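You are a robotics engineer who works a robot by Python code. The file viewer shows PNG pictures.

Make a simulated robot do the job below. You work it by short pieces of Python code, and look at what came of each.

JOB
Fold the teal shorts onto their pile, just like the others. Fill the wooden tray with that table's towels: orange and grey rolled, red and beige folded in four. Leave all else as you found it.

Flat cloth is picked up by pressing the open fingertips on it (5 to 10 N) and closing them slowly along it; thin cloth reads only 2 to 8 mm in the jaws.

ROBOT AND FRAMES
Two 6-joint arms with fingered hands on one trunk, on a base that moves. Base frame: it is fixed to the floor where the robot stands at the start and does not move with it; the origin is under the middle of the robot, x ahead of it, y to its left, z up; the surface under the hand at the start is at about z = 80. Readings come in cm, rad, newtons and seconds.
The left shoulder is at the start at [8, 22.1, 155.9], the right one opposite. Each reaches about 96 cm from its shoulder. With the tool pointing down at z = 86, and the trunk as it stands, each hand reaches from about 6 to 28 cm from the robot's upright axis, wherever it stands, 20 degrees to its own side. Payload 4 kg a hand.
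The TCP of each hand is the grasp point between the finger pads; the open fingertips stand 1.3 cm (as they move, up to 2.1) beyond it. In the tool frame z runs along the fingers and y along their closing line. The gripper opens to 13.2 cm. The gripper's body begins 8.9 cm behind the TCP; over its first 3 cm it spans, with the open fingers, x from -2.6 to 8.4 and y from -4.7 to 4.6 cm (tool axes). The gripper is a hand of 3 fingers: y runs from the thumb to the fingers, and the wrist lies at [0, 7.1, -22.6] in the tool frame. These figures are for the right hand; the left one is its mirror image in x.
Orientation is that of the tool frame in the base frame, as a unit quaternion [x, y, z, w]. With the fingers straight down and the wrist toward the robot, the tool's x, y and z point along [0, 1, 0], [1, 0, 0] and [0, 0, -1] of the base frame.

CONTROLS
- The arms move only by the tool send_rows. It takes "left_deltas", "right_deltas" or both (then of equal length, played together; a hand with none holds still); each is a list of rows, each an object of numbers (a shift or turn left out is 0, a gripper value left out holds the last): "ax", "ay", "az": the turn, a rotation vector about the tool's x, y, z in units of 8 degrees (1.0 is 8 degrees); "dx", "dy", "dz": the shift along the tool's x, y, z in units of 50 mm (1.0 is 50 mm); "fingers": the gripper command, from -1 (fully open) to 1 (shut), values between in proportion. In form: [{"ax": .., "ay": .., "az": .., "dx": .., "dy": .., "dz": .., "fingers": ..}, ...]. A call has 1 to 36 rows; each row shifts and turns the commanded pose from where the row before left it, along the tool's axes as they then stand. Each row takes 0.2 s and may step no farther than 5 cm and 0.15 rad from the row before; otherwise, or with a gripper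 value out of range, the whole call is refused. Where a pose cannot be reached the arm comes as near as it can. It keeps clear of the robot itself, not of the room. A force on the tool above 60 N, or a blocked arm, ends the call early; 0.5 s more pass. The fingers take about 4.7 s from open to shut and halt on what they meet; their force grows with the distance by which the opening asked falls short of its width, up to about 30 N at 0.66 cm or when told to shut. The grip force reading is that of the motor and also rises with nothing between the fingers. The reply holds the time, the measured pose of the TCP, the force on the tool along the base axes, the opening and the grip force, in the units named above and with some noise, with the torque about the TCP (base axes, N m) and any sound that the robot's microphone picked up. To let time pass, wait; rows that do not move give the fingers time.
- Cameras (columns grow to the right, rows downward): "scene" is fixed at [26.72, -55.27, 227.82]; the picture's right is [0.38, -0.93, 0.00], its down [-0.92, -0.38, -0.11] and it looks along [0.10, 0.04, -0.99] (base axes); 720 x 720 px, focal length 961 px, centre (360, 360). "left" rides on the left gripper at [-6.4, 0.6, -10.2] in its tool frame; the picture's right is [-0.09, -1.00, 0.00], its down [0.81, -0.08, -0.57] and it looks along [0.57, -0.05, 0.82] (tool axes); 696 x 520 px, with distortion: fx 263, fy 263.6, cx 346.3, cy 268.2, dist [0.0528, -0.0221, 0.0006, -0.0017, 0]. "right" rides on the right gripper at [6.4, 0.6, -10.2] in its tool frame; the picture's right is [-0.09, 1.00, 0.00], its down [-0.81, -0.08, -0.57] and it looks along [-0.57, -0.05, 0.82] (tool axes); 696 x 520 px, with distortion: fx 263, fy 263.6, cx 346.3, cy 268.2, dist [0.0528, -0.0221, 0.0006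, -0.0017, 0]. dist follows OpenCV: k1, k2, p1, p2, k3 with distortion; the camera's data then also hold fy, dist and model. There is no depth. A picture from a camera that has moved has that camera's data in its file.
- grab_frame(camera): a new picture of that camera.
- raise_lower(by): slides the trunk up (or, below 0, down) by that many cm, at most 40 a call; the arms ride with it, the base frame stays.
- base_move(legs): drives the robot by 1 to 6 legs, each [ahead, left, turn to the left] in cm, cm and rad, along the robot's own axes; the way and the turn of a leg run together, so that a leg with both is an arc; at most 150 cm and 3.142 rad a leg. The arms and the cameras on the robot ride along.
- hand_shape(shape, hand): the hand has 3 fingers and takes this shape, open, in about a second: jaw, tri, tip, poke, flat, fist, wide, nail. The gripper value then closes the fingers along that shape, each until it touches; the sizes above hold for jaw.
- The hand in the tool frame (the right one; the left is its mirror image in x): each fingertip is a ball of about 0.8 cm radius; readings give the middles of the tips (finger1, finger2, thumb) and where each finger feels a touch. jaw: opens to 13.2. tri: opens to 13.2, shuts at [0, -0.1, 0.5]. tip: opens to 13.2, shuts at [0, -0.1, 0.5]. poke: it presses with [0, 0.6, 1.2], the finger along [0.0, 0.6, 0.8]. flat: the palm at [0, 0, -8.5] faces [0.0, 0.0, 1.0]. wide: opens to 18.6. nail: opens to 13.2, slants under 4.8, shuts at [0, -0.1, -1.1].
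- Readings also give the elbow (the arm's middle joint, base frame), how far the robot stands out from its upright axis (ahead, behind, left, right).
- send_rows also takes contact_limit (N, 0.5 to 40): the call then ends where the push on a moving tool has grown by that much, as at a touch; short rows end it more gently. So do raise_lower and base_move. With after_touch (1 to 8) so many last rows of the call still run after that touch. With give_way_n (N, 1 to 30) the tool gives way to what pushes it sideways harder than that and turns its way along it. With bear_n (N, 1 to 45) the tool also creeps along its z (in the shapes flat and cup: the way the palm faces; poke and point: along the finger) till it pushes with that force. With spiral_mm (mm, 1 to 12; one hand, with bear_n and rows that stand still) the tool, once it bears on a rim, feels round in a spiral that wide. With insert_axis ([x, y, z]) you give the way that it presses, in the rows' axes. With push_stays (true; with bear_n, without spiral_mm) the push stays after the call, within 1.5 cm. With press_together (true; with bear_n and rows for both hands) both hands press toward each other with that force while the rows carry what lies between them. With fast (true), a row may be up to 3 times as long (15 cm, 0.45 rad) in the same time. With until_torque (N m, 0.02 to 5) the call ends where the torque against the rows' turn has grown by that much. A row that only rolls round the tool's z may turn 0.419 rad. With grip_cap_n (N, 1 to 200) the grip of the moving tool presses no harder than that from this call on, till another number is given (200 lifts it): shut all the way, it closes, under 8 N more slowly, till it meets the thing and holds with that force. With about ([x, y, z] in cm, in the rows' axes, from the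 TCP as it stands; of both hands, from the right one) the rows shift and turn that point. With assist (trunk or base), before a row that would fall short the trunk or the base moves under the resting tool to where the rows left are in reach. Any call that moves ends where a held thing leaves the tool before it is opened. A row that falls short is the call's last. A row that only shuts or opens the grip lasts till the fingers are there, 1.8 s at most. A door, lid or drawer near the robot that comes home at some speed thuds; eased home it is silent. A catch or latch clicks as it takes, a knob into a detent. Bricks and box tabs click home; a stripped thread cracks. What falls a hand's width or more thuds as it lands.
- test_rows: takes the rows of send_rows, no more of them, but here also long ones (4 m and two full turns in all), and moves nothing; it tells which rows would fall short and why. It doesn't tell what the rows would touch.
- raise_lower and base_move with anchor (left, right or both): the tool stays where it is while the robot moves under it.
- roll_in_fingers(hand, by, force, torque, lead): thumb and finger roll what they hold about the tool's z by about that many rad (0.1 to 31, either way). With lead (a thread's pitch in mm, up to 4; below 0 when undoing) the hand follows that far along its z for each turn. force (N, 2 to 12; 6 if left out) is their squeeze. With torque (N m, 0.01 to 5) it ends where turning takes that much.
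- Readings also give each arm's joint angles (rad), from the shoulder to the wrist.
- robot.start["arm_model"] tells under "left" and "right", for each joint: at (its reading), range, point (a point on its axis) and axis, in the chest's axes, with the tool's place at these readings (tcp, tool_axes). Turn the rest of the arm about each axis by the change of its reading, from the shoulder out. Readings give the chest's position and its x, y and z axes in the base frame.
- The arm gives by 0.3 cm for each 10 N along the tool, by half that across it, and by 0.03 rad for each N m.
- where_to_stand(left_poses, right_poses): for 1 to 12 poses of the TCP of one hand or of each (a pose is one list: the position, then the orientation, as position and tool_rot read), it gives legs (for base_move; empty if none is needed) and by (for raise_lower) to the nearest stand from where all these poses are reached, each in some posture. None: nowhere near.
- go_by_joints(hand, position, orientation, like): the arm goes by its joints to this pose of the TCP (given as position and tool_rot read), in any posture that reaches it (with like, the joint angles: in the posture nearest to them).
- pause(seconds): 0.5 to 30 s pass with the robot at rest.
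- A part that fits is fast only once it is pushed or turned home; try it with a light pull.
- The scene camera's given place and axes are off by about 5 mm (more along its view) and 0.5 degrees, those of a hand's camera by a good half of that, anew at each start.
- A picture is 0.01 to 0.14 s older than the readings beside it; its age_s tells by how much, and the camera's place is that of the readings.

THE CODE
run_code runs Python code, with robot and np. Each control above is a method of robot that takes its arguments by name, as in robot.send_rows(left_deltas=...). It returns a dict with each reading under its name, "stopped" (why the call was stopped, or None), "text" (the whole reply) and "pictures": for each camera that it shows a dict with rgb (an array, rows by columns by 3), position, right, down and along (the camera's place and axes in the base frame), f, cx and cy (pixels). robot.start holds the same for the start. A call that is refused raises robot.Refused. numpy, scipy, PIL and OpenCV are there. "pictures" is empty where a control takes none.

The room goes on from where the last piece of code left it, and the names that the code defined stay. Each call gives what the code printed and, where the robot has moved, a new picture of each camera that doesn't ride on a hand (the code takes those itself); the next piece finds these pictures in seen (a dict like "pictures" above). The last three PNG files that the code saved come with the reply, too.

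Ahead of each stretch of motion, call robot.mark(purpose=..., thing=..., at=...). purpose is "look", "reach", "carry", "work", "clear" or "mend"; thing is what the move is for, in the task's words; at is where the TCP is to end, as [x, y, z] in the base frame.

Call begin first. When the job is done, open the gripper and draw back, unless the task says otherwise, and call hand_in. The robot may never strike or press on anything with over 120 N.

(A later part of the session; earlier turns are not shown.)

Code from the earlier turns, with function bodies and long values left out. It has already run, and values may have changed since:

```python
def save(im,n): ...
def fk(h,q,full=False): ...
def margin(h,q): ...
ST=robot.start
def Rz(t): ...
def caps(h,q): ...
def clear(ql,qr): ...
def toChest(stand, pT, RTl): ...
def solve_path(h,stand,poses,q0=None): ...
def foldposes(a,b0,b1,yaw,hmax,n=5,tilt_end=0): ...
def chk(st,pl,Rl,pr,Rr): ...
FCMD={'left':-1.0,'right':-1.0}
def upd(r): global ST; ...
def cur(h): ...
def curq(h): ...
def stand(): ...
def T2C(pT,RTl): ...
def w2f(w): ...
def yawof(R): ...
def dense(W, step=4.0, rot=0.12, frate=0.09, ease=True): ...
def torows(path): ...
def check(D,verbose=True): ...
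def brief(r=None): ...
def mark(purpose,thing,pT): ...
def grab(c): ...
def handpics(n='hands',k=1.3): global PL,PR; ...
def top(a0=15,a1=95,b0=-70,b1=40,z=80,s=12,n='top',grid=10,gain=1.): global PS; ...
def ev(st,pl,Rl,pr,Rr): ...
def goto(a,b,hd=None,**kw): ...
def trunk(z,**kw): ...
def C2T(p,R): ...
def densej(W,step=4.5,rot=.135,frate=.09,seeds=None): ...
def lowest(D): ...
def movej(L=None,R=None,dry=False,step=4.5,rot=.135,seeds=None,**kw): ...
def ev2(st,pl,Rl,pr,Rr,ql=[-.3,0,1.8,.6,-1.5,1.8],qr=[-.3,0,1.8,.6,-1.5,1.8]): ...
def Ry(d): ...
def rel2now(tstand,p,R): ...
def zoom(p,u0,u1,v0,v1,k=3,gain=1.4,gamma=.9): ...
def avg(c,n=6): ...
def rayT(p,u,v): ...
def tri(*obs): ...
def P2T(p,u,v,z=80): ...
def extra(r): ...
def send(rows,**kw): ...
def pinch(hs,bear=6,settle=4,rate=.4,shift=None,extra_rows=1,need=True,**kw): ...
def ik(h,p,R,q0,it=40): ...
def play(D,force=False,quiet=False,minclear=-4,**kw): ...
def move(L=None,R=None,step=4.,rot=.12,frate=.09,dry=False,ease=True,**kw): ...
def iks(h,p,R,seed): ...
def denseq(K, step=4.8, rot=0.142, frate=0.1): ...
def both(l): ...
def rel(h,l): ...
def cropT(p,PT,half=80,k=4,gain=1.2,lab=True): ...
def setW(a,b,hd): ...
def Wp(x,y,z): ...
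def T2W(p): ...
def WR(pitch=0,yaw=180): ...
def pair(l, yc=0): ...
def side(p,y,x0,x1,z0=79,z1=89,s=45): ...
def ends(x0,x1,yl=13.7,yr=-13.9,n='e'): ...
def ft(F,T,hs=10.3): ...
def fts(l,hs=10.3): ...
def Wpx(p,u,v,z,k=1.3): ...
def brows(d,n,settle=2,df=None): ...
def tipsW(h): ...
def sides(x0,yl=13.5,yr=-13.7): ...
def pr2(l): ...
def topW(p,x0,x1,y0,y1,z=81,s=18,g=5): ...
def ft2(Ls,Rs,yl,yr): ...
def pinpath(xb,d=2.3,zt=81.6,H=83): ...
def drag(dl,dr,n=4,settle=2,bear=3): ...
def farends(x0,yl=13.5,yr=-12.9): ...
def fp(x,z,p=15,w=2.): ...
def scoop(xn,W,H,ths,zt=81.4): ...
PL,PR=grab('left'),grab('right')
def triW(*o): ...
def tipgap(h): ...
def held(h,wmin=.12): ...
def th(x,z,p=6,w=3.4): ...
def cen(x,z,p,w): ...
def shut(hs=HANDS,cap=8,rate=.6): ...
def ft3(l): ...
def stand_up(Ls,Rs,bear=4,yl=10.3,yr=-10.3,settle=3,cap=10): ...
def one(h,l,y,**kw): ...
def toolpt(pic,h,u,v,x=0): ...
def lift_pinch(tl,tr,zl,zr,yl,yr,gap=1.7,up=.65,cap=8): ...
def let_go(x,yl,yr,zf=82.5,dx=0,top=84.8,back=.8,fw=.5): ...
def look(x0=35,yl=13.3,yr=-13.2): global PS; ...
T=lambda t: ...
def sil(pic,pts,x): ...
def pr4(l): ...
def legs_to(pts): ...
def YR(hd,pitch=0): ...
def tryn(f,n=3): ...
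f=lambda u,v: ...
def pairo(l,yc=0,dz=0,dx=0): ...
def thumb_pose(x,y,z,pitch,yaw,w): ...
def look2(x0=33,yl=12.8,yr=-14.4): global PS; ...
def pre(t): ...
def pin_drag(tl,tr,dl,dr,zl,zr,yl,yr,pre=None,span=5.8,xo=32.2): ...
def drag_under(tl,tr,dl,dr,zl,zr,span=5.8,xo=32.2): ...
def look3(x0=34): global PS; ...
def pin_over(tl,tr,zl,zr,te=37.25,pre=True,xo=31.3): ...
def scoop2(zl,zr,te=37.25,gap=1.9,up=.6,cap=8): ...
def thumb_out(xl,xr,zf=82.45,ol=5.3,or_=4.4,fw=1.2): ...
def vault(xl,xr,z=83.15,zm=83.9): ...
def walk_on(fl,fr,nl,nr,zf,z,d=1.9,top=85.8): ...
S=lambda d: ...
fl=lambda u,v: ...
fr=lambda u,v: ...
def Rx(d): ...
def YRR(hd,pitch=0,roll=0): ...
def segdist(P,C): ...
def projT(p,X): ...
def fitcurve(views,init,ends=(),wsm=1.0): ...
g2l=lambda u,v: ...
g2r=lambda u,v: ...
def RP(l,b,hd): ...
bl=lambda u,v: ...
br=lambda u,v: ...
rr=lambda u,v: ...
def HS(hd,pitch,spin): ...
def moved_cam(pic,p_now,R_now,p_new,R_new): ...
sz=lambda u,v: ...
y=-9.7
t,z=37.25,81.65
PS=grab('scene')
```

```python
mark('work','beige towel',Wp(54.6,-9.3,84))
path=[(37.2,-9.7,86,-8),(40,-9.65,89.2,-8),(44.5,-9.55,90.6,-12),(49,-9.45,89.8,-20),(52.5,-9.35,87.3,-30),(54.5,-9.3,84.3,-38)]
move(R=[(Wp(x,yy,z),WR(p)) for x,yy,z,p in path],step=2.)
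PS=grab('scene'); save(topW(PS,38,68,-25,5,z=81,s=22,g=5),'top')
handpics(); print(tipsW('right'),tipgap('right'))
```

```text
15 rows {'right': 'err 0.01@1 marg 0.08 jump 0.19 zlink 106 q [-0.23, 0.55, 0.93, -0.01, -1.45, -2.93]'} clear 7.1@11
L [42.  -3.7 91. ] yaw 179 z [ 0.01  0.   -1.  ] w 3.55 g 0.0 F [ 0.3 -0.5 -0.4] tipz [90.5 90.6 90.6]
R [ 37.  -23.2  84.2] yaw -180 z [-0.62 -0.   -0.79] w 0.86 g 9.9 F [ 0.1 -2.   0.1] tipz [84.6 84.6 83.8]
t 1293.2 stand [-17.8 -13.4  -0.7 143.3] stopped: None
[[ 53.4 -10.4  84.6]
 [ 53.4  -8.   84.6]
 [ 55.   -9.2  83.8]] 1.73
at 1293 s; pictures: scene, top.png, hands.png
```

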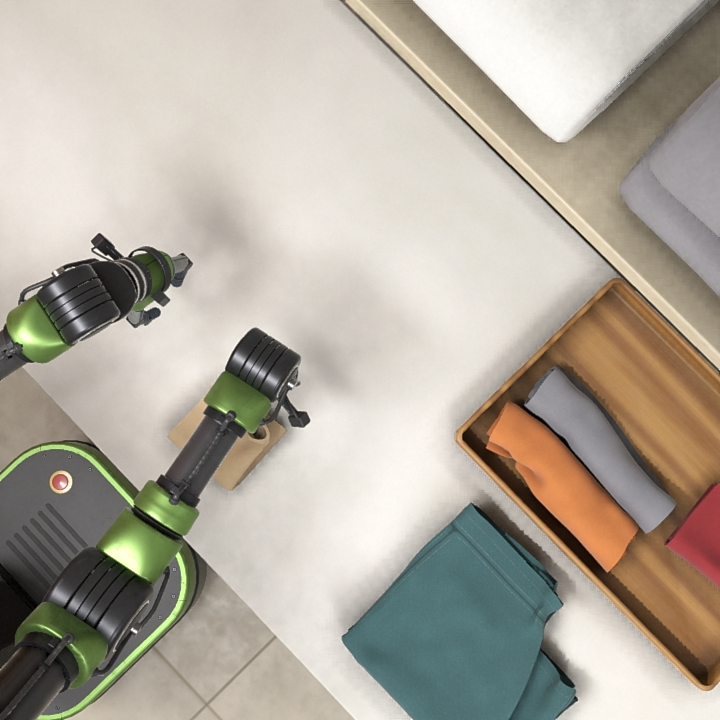

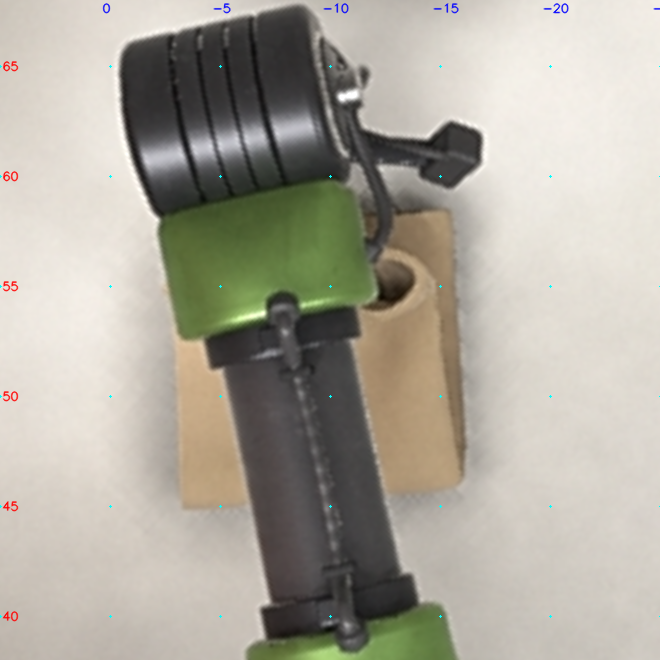

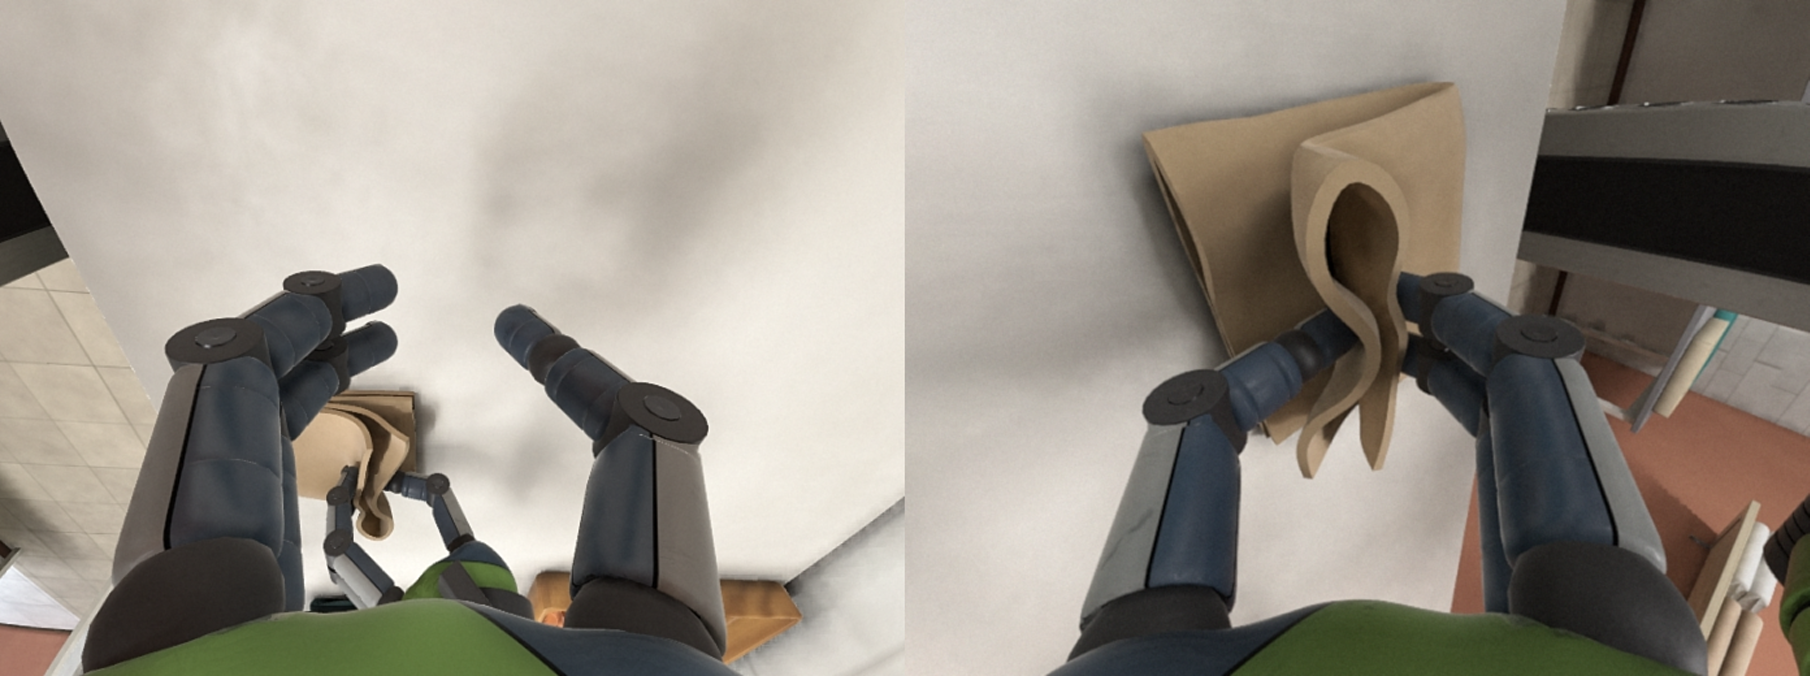

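```python
y=-9.4
mark('work','beige towel',Wp(55.3,y,83))
move(R=[(Wp(55.3,y,83.0),WR(-40))],step=1.,quiet=True)
print(tipsW('right'))
mark('clear','beige towel',Wp(57.4,y,83.3))
one('right',[((54.3,83.2),(57.2,82.45)),((54.4,83.1),(58.8,82.45)),((54.5,83.0),(60.3,82.6))],y,step=1.2,frate=.07)
PS=grab('scene'); save(topW(PS,38,68,-25,5,z=81,s=22,g=5),'top')
handpics(); print(tipsW('right'),tipgap('right'))
```

```text
[[ 54.1 -10.6  83.4]
 [ 54.1  -8.2  83.4]
 [ 55.6  -9.5  82.5]]
12 rows {'right': 'err 0.01@11 marg 0.07 jump 0.16 zlink 105 q [-0.27, 0.21, 1.44, -0.18, -1.04, -2.83]'} clear 7.9@4
L [42.  -3.7 91. ] yaw 179 z [ 0.01  0.   -1.  ] w 3.55 g 0.0 F [ 0.4 -0.8 -0.1] tipz [90.5 90.6 90.6]
R [ 39.9 -23.3  83.2] yaw -180 z [-0.07  0.   -1.  ] w 4.25 g 0.0 F [-0.8 -0.2  1.2] tipz [82.9 82.9 82.6]
t 1297.0 stand [-17.8 -13.4  -0.6 143.3] stopped: None
[[ 54.6 -10.6  82.9]
 [ 54.6  -8.1  82.9]
 [ 60.4  -9.4  82.6]] 5.8100000000000005
at 1297 s; pictures: scene, top.png, hands.png
```

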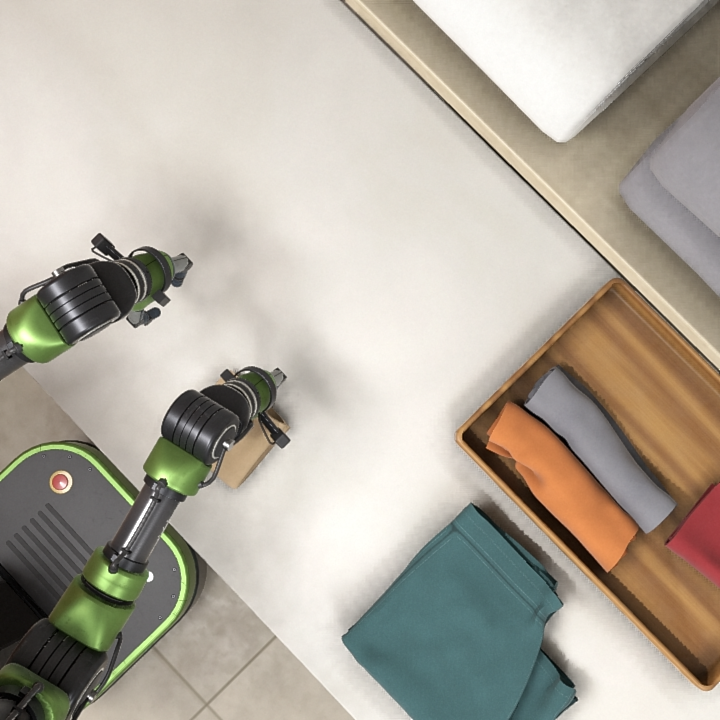

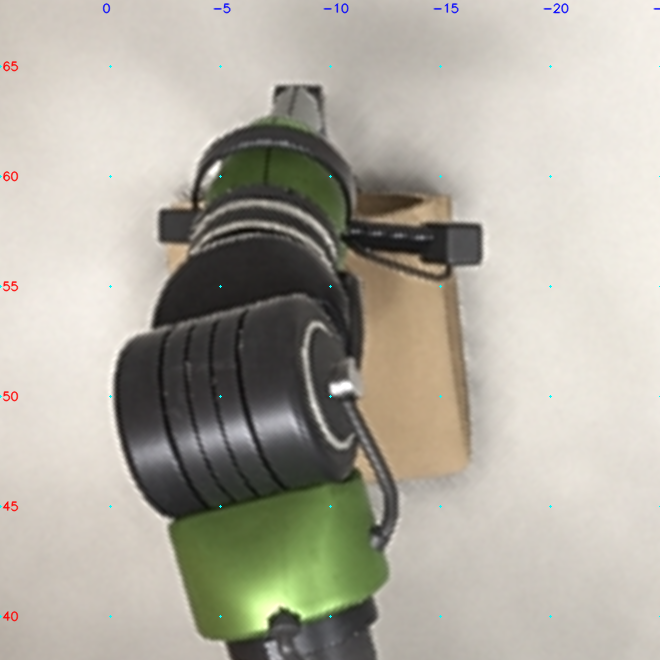

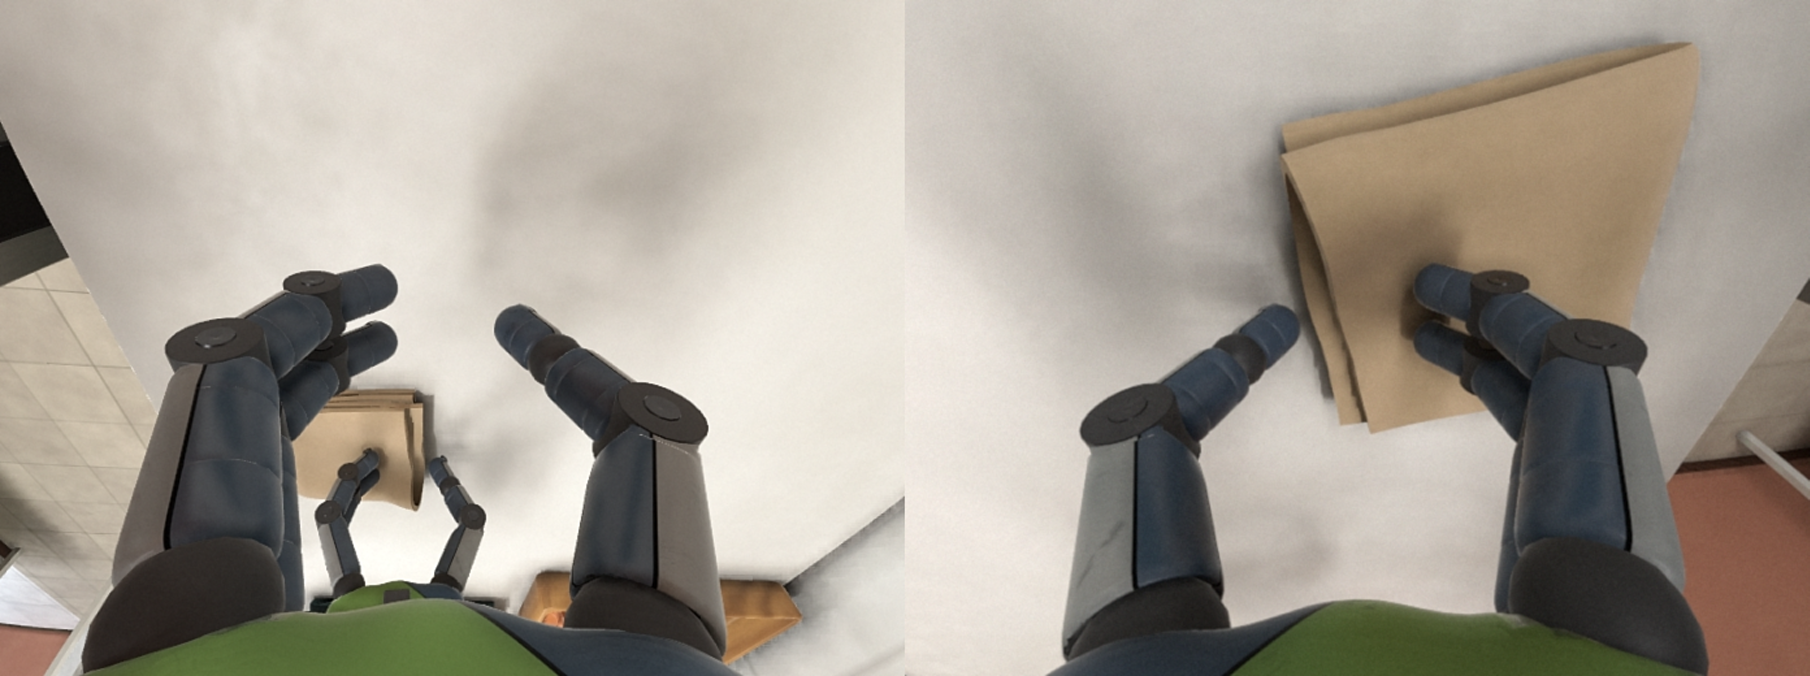

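```python
save(np.hstack([topW(PR,42,64,-20,1,z=82,s=28,g=2),topW(PL,42,64,-20,1,z=82,s=28,g=2)]),'top')
```

```text
at 1297 s; pictures: top.png
```

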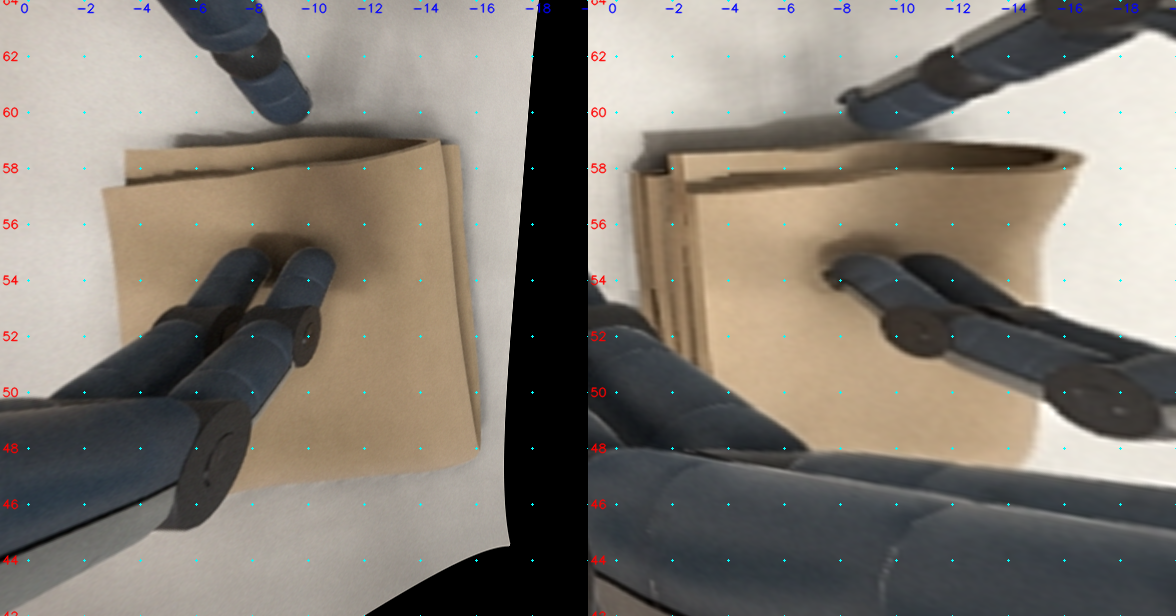

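```python
def tp(F,T,y):
    x,z,p,_,w=ft(F,T); return (Wp(x,y,z),WR(p),max(w,0))
y=-9.6
seq=[((43.8,82.6),(50.2,82.6)),((30.6,82.4),(36.7,82.6)),((31.2,79.8),(36.7,82.6)),((33.3,78.2),(36.7,82.6)),((34.9,78.6),(36.6,82.6)),((35.1,80.0),(36.4,82.7))]
print([round(ft(*s)[2]) for s in seq])
for back in (8,11,14,17):
  for ch in (143.3,140,136):
    st=(-17.8-back,-13.4,-0.6,ch)
    P=[tp(F,T,y)[:2] for F,T in seq]+[(Wp(36,y,90),WR(66)),(Wp(38,y,100),WR(70))]
    o=solve_path('right',st,P,q0=curq('right'))
    if o:
        zl=min(min(fk('right',q,True)[2][[2,4],2])+ch for q in o[0])
        print(back,ch,round(o[1],2),[round(margin('right',q),2) for q in o[0]],o[0][5].round(2),round(zl))
    else: print(back,ch,None)
print(ST['trunk travel left (down, up)'])
for ch in (143.3,140,136,132):
  for bb in (-61,):
    st=(12.7,bb,0,ch); res=[]
    for a,z,p in [(76,100,70),(81,91,60),(81.5,87,40),(81.5,84,15),(81,83.5,0),(80.3,84.2,-15),(80.3,84.5,-25),(80.3,90,-10)]:
        o=solve_path('right',st,[(np.array([a,-70.8,z]),YR(0,p))],q0=curq('right')); res.append(None if not o else round(o[1],2))
    print(ch,res)
```

```text
[0, 2, 27, 52, 67, 64]
8 143.3 0.21 [np.float64(0.21), np.float64(0.38), np.float64(0.73), np.float64(0.75), np.float64(0.54), np.float64(0.59), np.float64(0.65), np.float64(0.61)] [-0.79 -0.35  1.34 -2.28 -1.11 -0.72] 83
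8 140 0.19 [np.float64(0.19), np.float64(0.35), np.float64(0.62), np.float64(0.7), np.float64(0.57), np.float64(0.63), np.float64(0.66), np.float64(0.5)] [-0.79 -0.4   1.5  -2.23 -1.05 -0.8 ] 83
8 136 0.16 [np.float64(0.16), np.float64(0.3), np.float64(0.5), np.float64(0.66), np.float64(0.62), np.float64(0.68), np.float64(0.63), np.float64(0.38)] [-0.79 -0.46  1.66 -2.18 -0.98 -0.91] 83
11 143.3 0.19 [np.float64(0.19), np.float64(0.33), np.float64(0.78), np.float64(0.74), np.float64(0.45), np.float64(0.5), np.float64(0.58), np.float64(0.64)] [-0.68 -0.3   1.3  -2.36 -1.04 -0.66] 83
11 140 0.17 [np.float64(0.17), np.float64(0.3), np.float64(0.67), np.float64(0.76), np.float64(0.49), np.float64(0.55), np.float64(0.64), np.float64(0.54)] [-0.68 -0.35  1.46 -2.31 -0.96 -0.75] 83
11 136 0.15 [np.float64(0.15), np.float64(0.26), np.float64(0.54), np.float64(0.72), np.float64(0.54), np.float64(0.61), np.float64(0.66), np.float64(0.42)] [-0.68 -0.41  1.63 -2.25 -0.89 -0.85] 83
14 143.3 0.18 [np.float64(0.18), np.float64(0.29), np.float64(0.83), np.float64(0.68), np.float64(0.38), np.float64(0.43), np.float64(0.52), np.float64(0.6)] [-0.6  -0.24  1.26 -2.43 -0.98 -0.61] 83
14 140 0.16 [np.float64(0.16), np.float64(0.26), np.float64(0.72), np.float64(0.78), np.float64(0.42), np.float64(0.48), np.float64(0.59), np.float64(0.59)] [-0.6  -0.29  1.42 -2.38 -0.9  -0.69] 83
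14 136 0.14 [np.float64(0.14), np.float64(0.23), np.float64(0.6), np.float64(0.78), np.float64(0.48), np.float64(0.55), np.float64(0.69), np.float64(0.47)] [-0.6  -0.35  1.59 -2.31 -0.82 -0.8 ] 83
17 143.3 0.17 [np.float64(0.17), np.float64(0.26), np.float64(0.88), np.float64(0.63), np.float64(0.31), np.float64(0.36), np.float64(0.47), np.float64(0.57)] [-0.53 -0.18  1.21 -2.5  -0.93 -0.56] 83
17 140 0.15 [np.float64(0.15), np.float64(0.23), np.float64(0.74), np.float64(0.74), np.float64(0.36), np.float64(0.42), np.float64(0.54), np.float64(0.64)] [-0.53 -0.23  1.37 -2.44 -0.85 -0.64] 83
17 136 0.13 [np.float64(0.13), np.float64(0.2), np.float64(0.61), np.float64(0.84), np.float64(0.42), np.float64(0.5), np.float64(0.66), np.float64(0.52)] [-0.53 -0.28  1.54 -2.37 -0.76 -0.76] 83
[-68.6, 15.4]
143.3 [np.float64(0.48), np.float64(0.46), np.float64(1.19), np.float64(0.31), np.float64(0.17), np.float64(0.11), None, np.float64(0.1)]
140 [np.float64(0.62), np.float64(0.62), np.float64(0.9), np.float64(0.25), np.float64(0.15), np.float64(0.09), np.float64(0.08), np.float64(0.09)]
136 [np.float64(0.7), np.float64(0.87), np.float64(0.65), np.float64(0.2), np.float64(0.12), np.float64(0.08), np.float64(0.07), np.float64(0.07)]
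132 [np.float64(0.6), np.float64(0.87), np.float64(0.49), np.float64(0.17), np.float64(0.1), np.float64(0.07), np.float64(0.06), np.float64(0.06)]
at 1297 s; pictures: none, as the robot has not moved
```

```python
mark('reach','beige towel',Wp(46.6,-9.6,86.5))
move(R=[(Wp(57.5,-9.4,86.5),WR(0),4.8)],step=1.5,quiet=True)
legs_to([(-28.7,-13.4,0)])
PS=grab('scene'); save(topW(PS,38,68,-25,5,z=82,s=22,g=5),'top')
handpics(); print(tipsW('right'))
```

```text
L [31.1 -3.1 91. ] yaw -180 z [ 0.01  0.   -1.  ] w 3.55 g 0.1 F [ 0.3 -0.7 -0.1] tipz [90.5 90.6 90.6]
R [ 29.2 -22.8  86.5] yaw -179 z [ 0.  0. -1.] w 4.8 g 0.0 F [-0.4 -0.3  0.9] tipz [86.  86.  86.1]
t 1300.2 stand [-28.8 -13.4   0.1 143.3] stopped: None
[[ 43.7 -10.   86. ]
 [ 43.7  -7.7  86. ]
 [ 50.1  -8.8  86.1]]
at 1300 s; pictures: scene, top.png, hands.png
```

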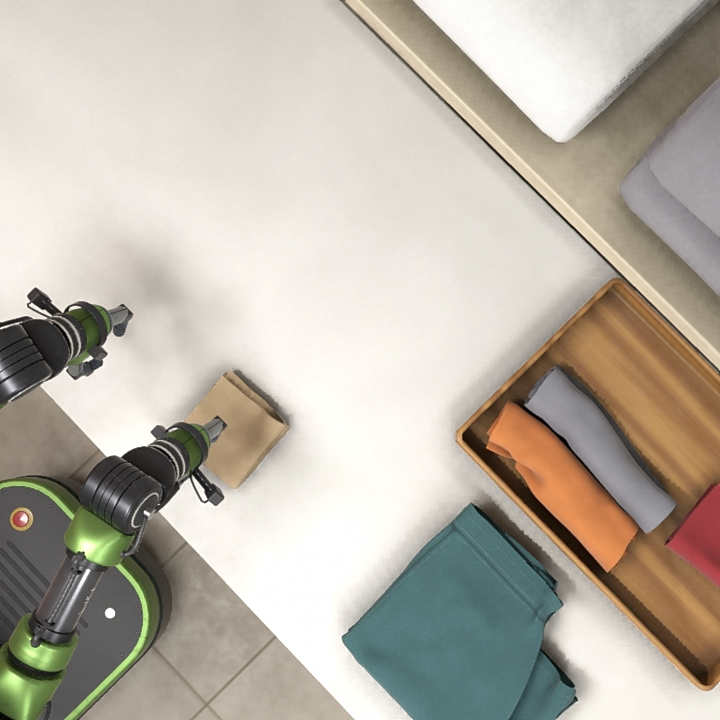

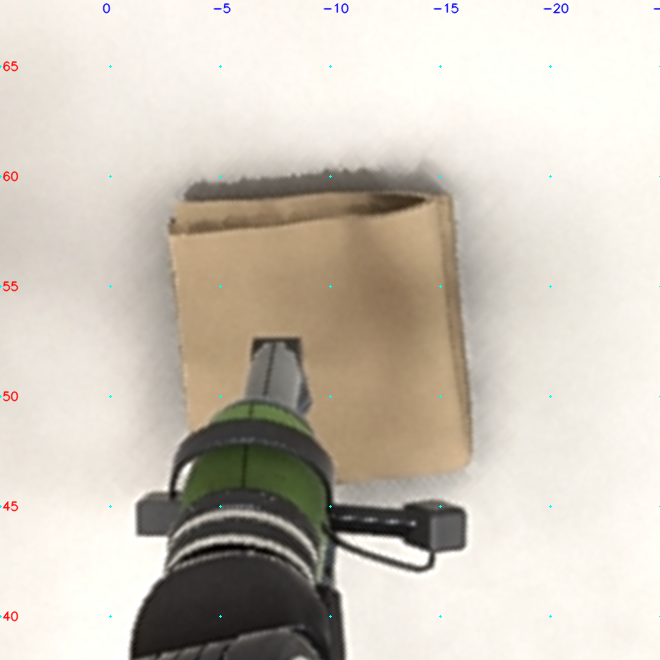

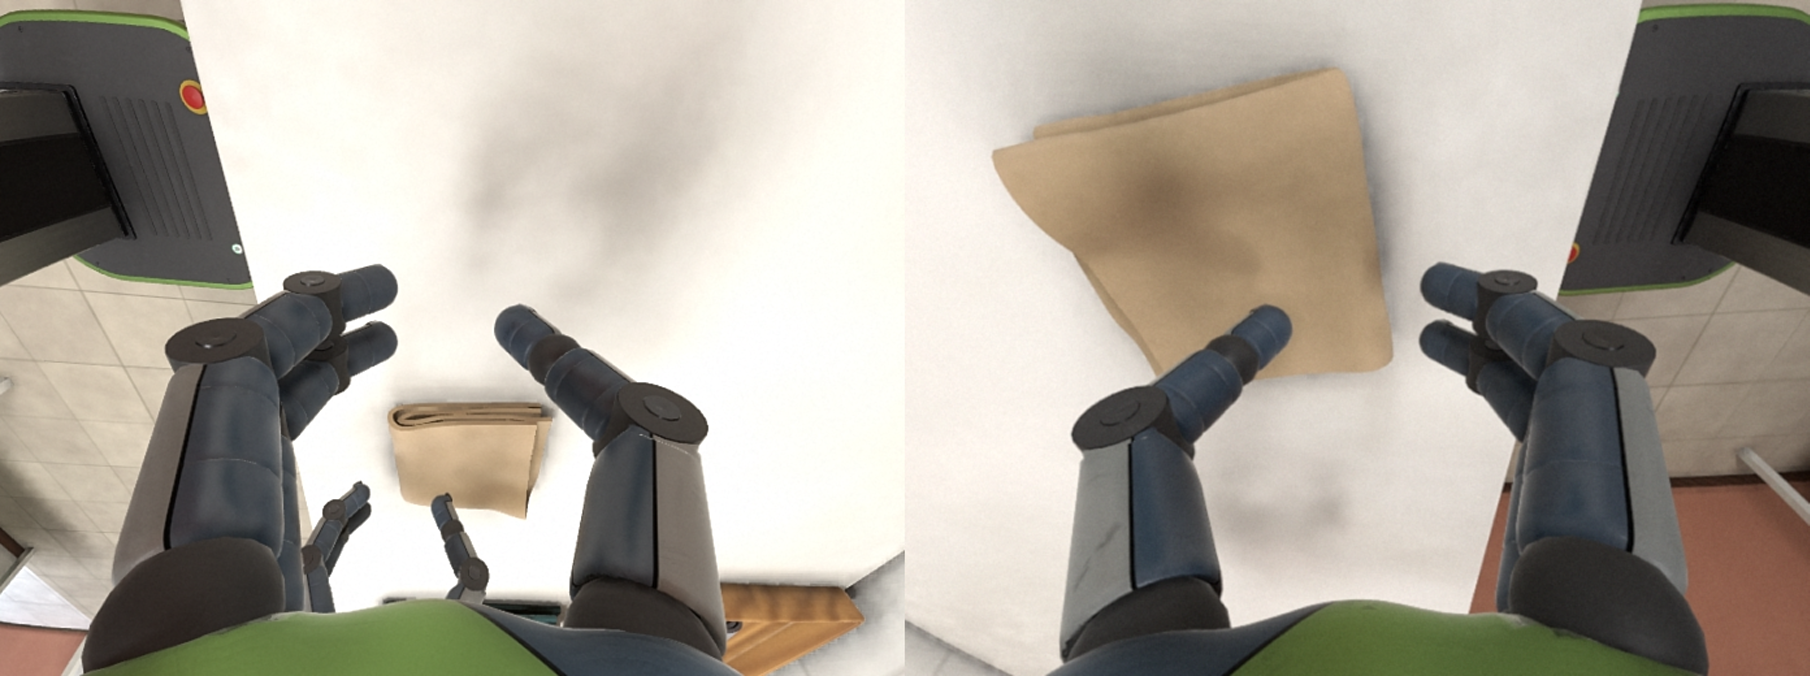

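```python
y=-9.8
mark('reach','beige towel',Wp(46.8,y,83.1))
one('right',[((43.6,82.9),(50.0,82.8))],y,step=1.5,quiet=True)
print(tipsW('right'),ST['right_wrist_force'])
mark('work','beige towel',Wp(33.7,y,82.8))
p,R=cur('right')
r=send({'right':[dict(fingers=FCMD['right'])]*5+torows(dense({'right':[(p+np.array([-13.1,0,0]),R)]},1.3,.12,.09,True)['right'])},bear_n=5); brief(r)
PS=grab('scene'); save(topW(PS,26,56,-25,5,z=82,s=22,g=5),'top')
handpics(); print(tipsW('right'))
```

```text
[[ 43.7 -11.   82.9]
 [ 43.7  -8.7  82.9]
 [ 50.2  -9.8  82.9]] [-0.4, 0.5, 1.7]
L [31.  -3.1 91. ] yaw 180 z [ 0.01  0.   -1.  ] w 3.55 g 0.2 F [ 0.5 -0.7 -0.2] tipz [90.5 90.6 90.6]
R [ 16.1 -23.8  82.6] yaw -180 z [-0.01 -0.   -1.  ] w 4.8 g 0.0 F [ 1.  -0.   4.1] tipz [82.1 82.1 82.2]
t 1305.5 stand [-28.8 -13.4   0.1 143.3] stopped: None
[[ 30.5 -11.   82.1]
 [ 30.5  -8.7  82.1]
 [ 37.   -9.9  82.2]]
at 1306 s; pictures: scene, top.png, hands.png
```

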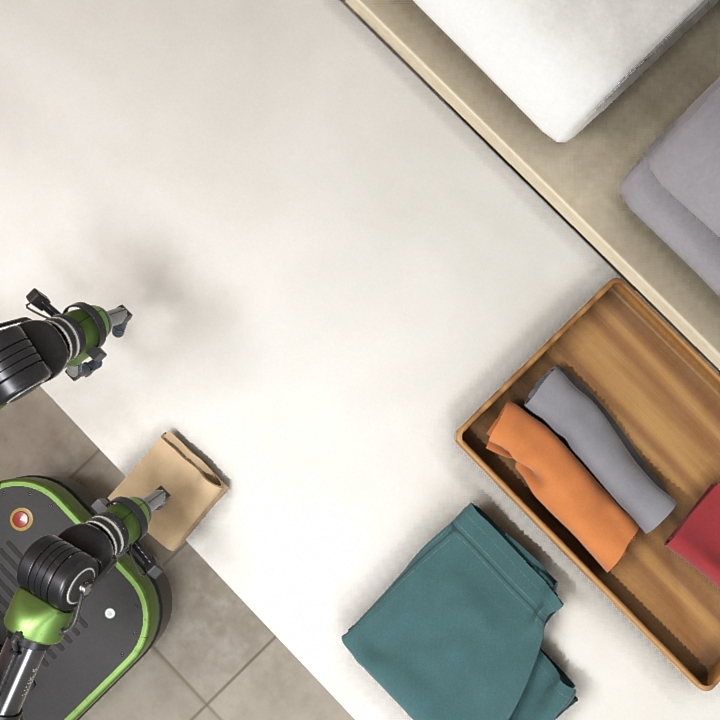

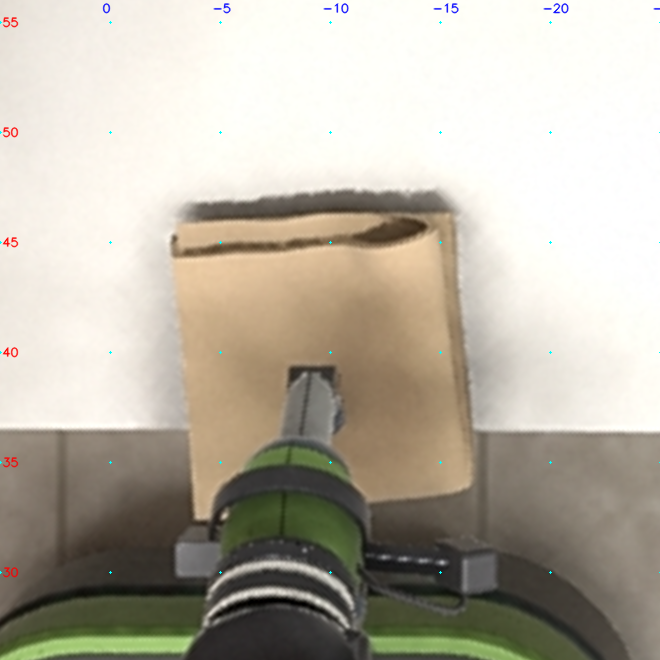

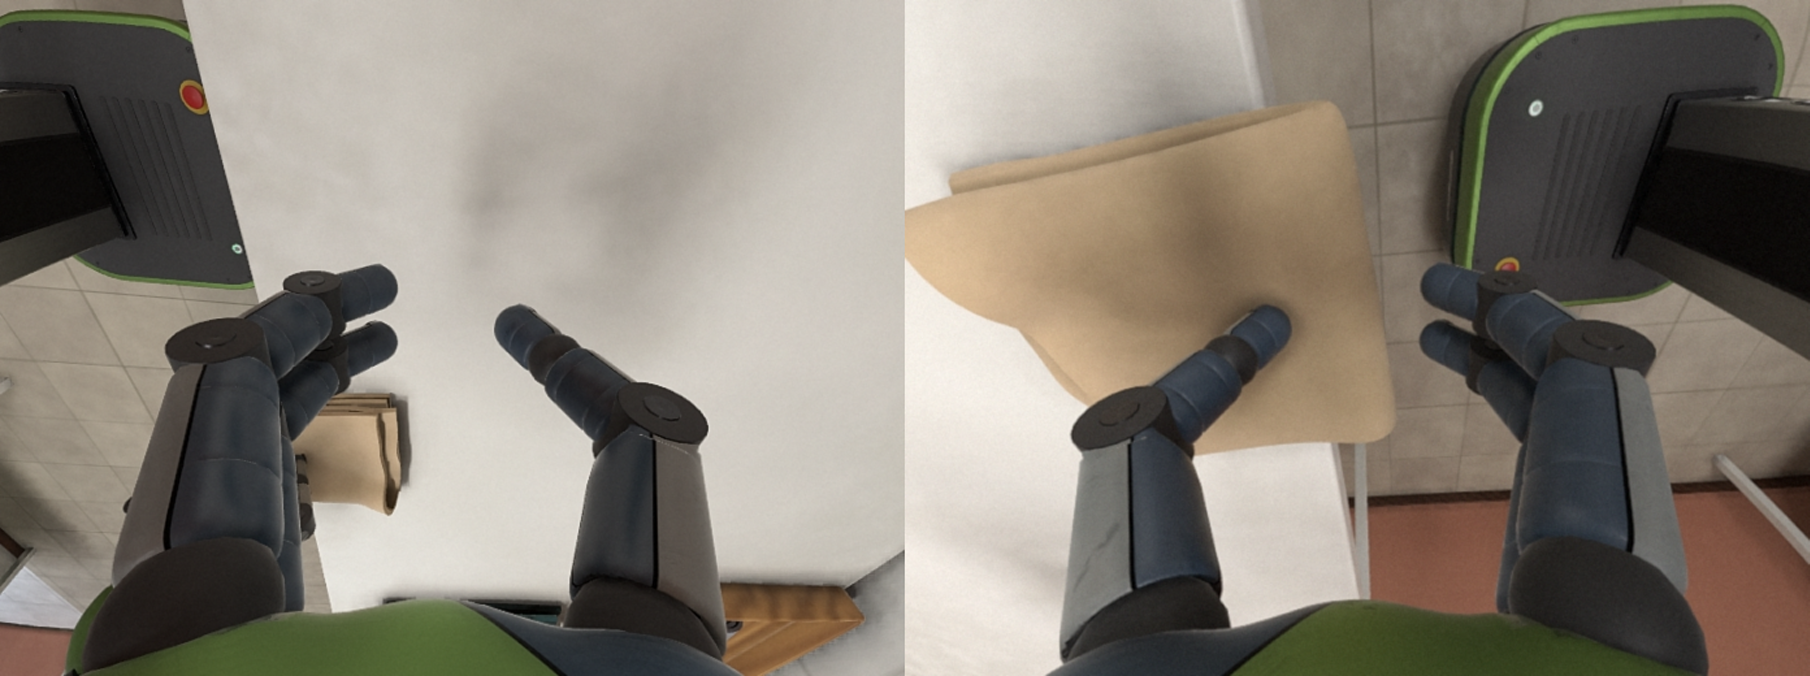

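```python
y=-9.85
mark('reach','beige towel',Wp(35.3,y,81.3))
one('right',[((30.8,80.4),(36.85,82.3)),((32.0,78.7),(36.7,82.3)),((33.8,78.2),(36.55,82.3)),((34.8,78.7),(36.5,82.3)),((34.95,79.7),(36.4,82.45))],y,step=1.5,frate=.07,grip_cap_n=10)
print(tipsW('right'),tipgap('right'))
PS=grab('scene'); save(topW(PS,26,56,-25,5,z=82,s=22,g=5),'top')
handpics()
```

```text
15 rows {'right': 'err 0.01@9 marg 0.32 jump 0.33 zlink 84 q [-0.65, -0.32, 1.35, -2.35, -0.99, -0.67]'} clear 11.9@0
L [31.  -3.1 91. ] yaw 180 z [ 0.01  0.   -1.  ] w 3.55 g 0.1 F [ 0.4 -0.5  0.1] tipz [90.5 90.6 90.6]
R [ 17.6 -23.9  81.2] yaw 180 z [ 0.88 -0.01 -0.47] w 1.6 g 8.9 F [-2.1  0.5  4.4] tipz [80.  80.  82.3]
t 1309.2 stand [-28.8 -13.4   0.1 143.3] stopped: None
[[ 35.  -11.   80. ]
 [ 35.   -8.6  80. ]
 [ 36.1  -9.9  82.3]] 2.59
at 1309 s; pictures: scene, top.png, hands.png
```

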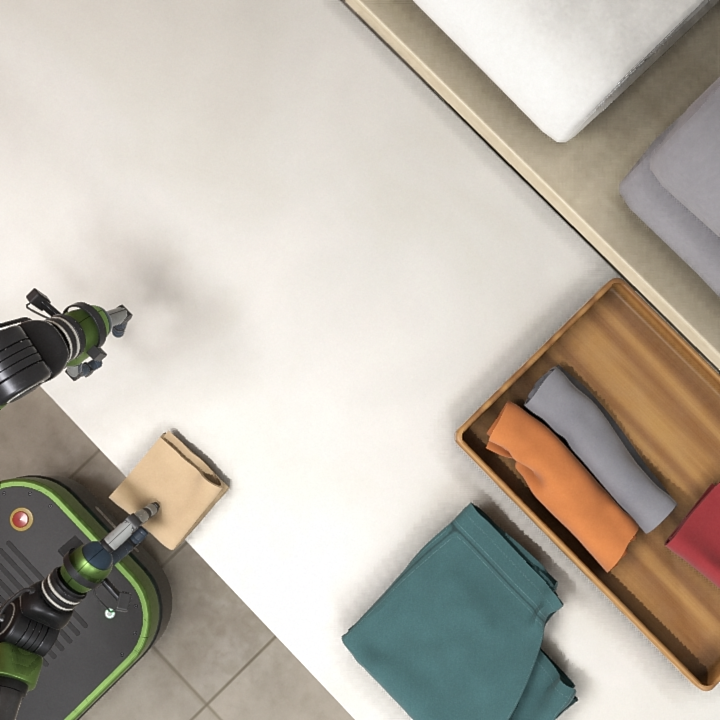

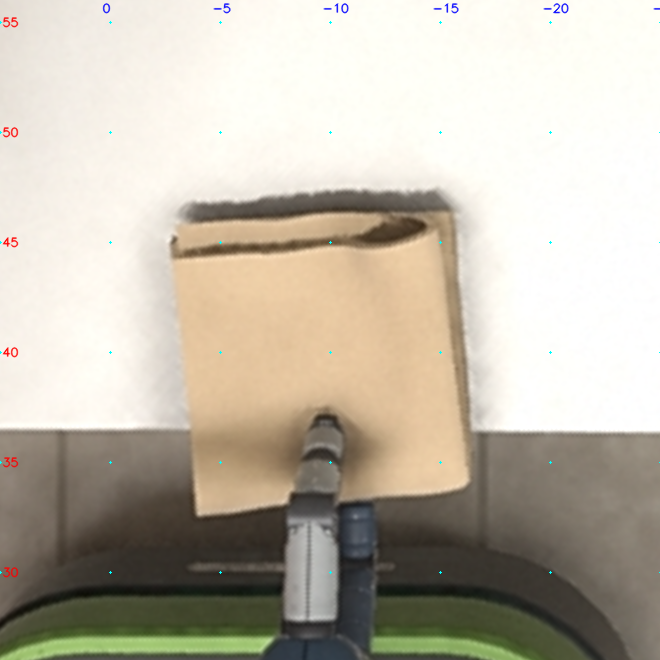

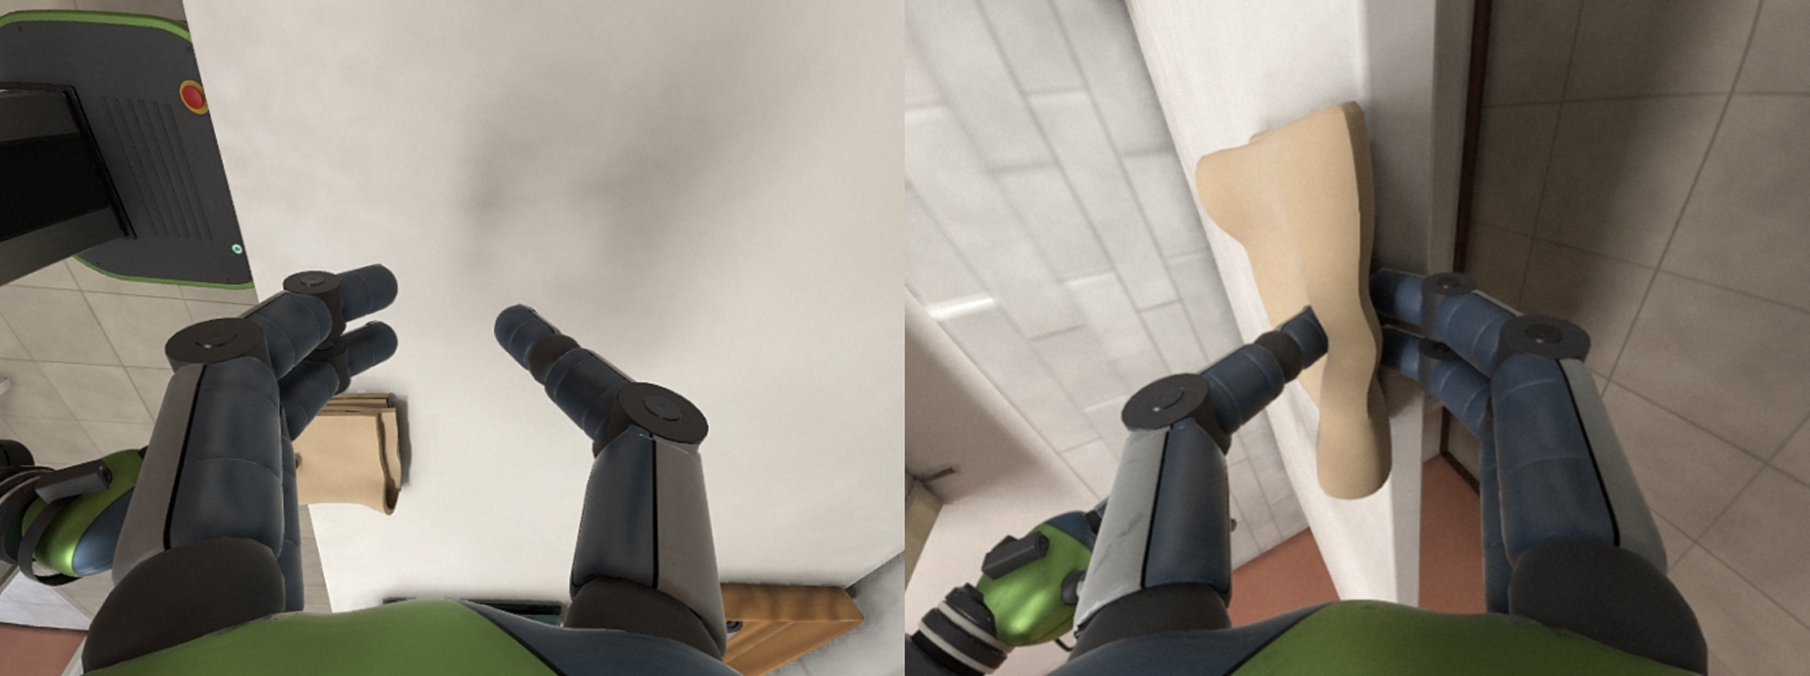

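```python
mark('carry','beige towel',Wp(41,y,99))
shut(['right'],cap=10)
pl,Rl=cur('left')
move(R=[(Wp(35.0,y,83),WR(64)),(Wp(36,y,88),WR(70)),(Wp(41,y,99),WR(72))],
     L=[(pl+[0,0,.5],Rl),(pl+[0,.5,3],Rl),(pl+[0,1.5,8],Rl)],step=[1.,2,2.6])
print(tipsW('right'),tipgap('right'))
handpics()
```

```text
L [31.  -3.1 91. ] yaw 180 z [ 0.01  0.   -1.  ] w 3.55 g 0.0 F [ 0.5 -0.3  0. ] tipz [90.5 90.6 90.6]
R [ 17.6 -23.9  81.2] yaw 180 z [ 0.88 -0.01 -0.47] w 1.25 g 10.2 F [-3.1  0.6  4.7] tipz [80.1 80.1 82.2]
t 1310.1 stand [-28.8 -13.4   0.1 143.3] stopped: None
[2.35]
12 rows {'left': 'err 0.01@11 marg 0.06 jump 0.03 zlink 108 q [-0.23, 0.28, 1.8, -0.15, -1.39, -2.94]', 'right': 'err 0.01@3 marg 0.45 jump 0.07 zlink 86 q [-0.51, -0.37, 1.82, -2.37, -0.71, -0.84]'} clear 16.7@12
L [31.1 -1.6 99. ] yaw 180 z [ 0.01  0.   -1.  ] w 3.55 g 0.0 F [ 0.1 -0.7 -0.9] tipz [98.5 98.6 98.6]
R [ 23.4 -23.8  99. ] yaw 179 z [ 0.95  0.01 -0.31] w 1.17 g 10.3 F [-2.6 -0.5  3.9] tipz [ 97.9  97.9 100.3]
t 1313.0 stand [-28.8 -13.4   0.1 143.3] stopped: None
[[ 41.1 -11.   97.9]
 [ 41.1  -8.6  97.9]
 [ 41.7  -9.8 100.3]] 2.455
at 1313 s; pictures: scene, hands.png
```

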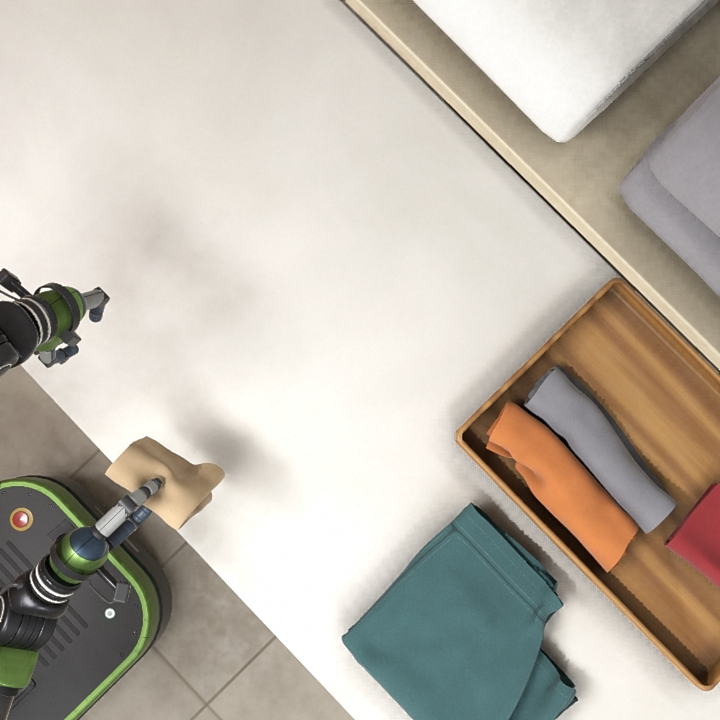

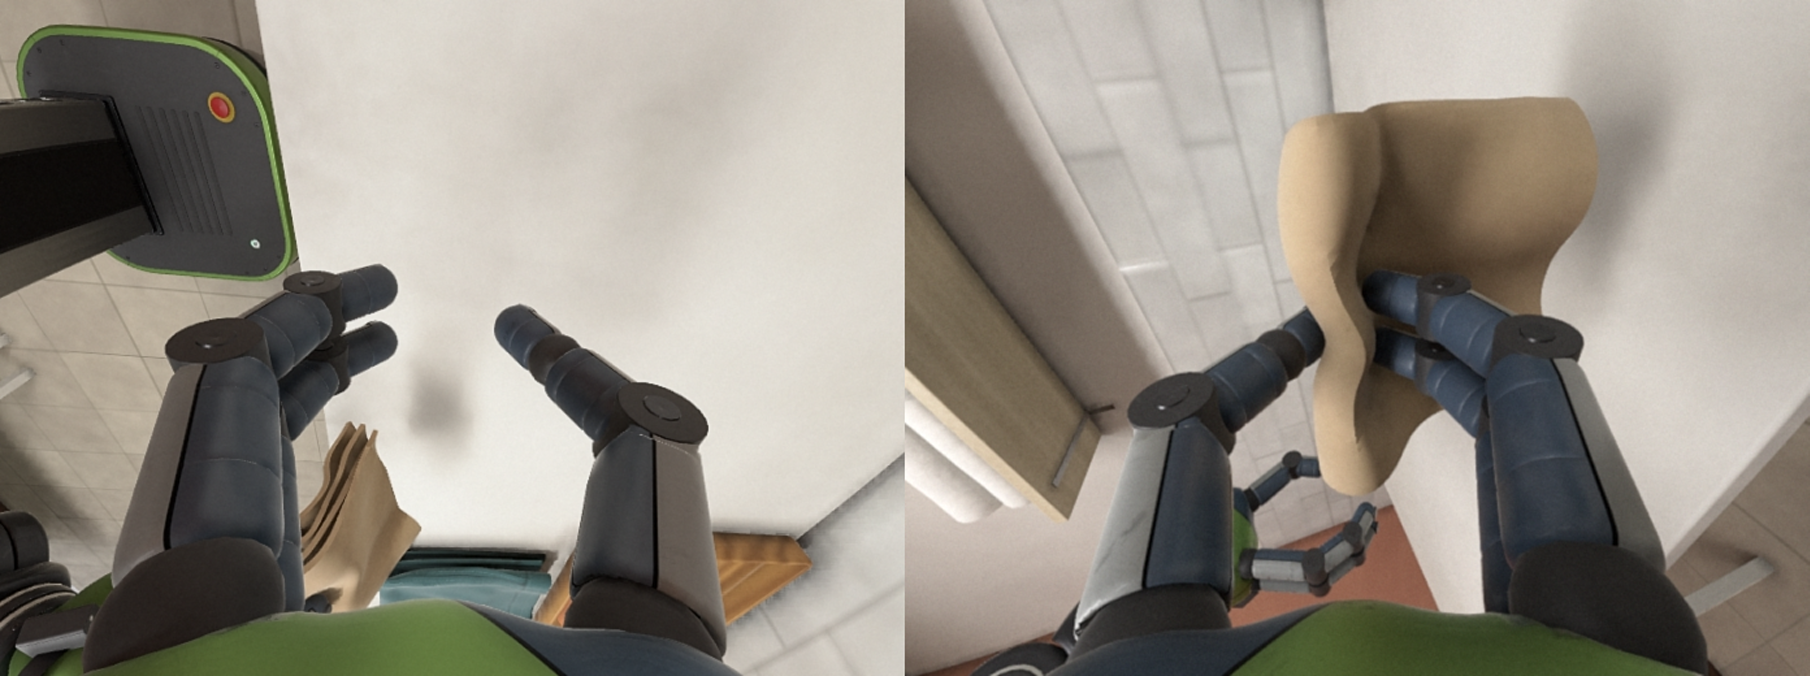

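```python
mark('carry','beige towel',[65,-71,99])
legs_to([(1.5,-60.7,0),(12.7,-60.7,0)])
setW(0,0,0)
print(tipsW('right'),tipgap('right'))
top(50,98,-100,-40,z=83,s=14,n='top',grid=5)
handpics()
```

```text
L [ 72.2 -49.6  99.1] yaw 180 z [ 0.01  0.   -1.  ] w 3.55 g 0.0 F [ 0.3 -0.6 -0.1] tipz [98.6 98.6 98.7]
R [ 64.4 -71.7  99. ] yaw 180 z [ 0.95 -0.   -0.31] w 1.17 g 9.6 F [-2.5 -0.7  3.9] tipz [ 97.9  97.9 100.3]
t 1318.0 stand [ 12.4 -61.3  -0.2 143.3] stopped: None
[[ 64.4 -72.9  97.9]
 [ 64.5 -70.6  97.9]
 [ 65.1 -71.7 100.3]] 2.455
at 1318 s; pictures: scene, top.png, hands.png
```

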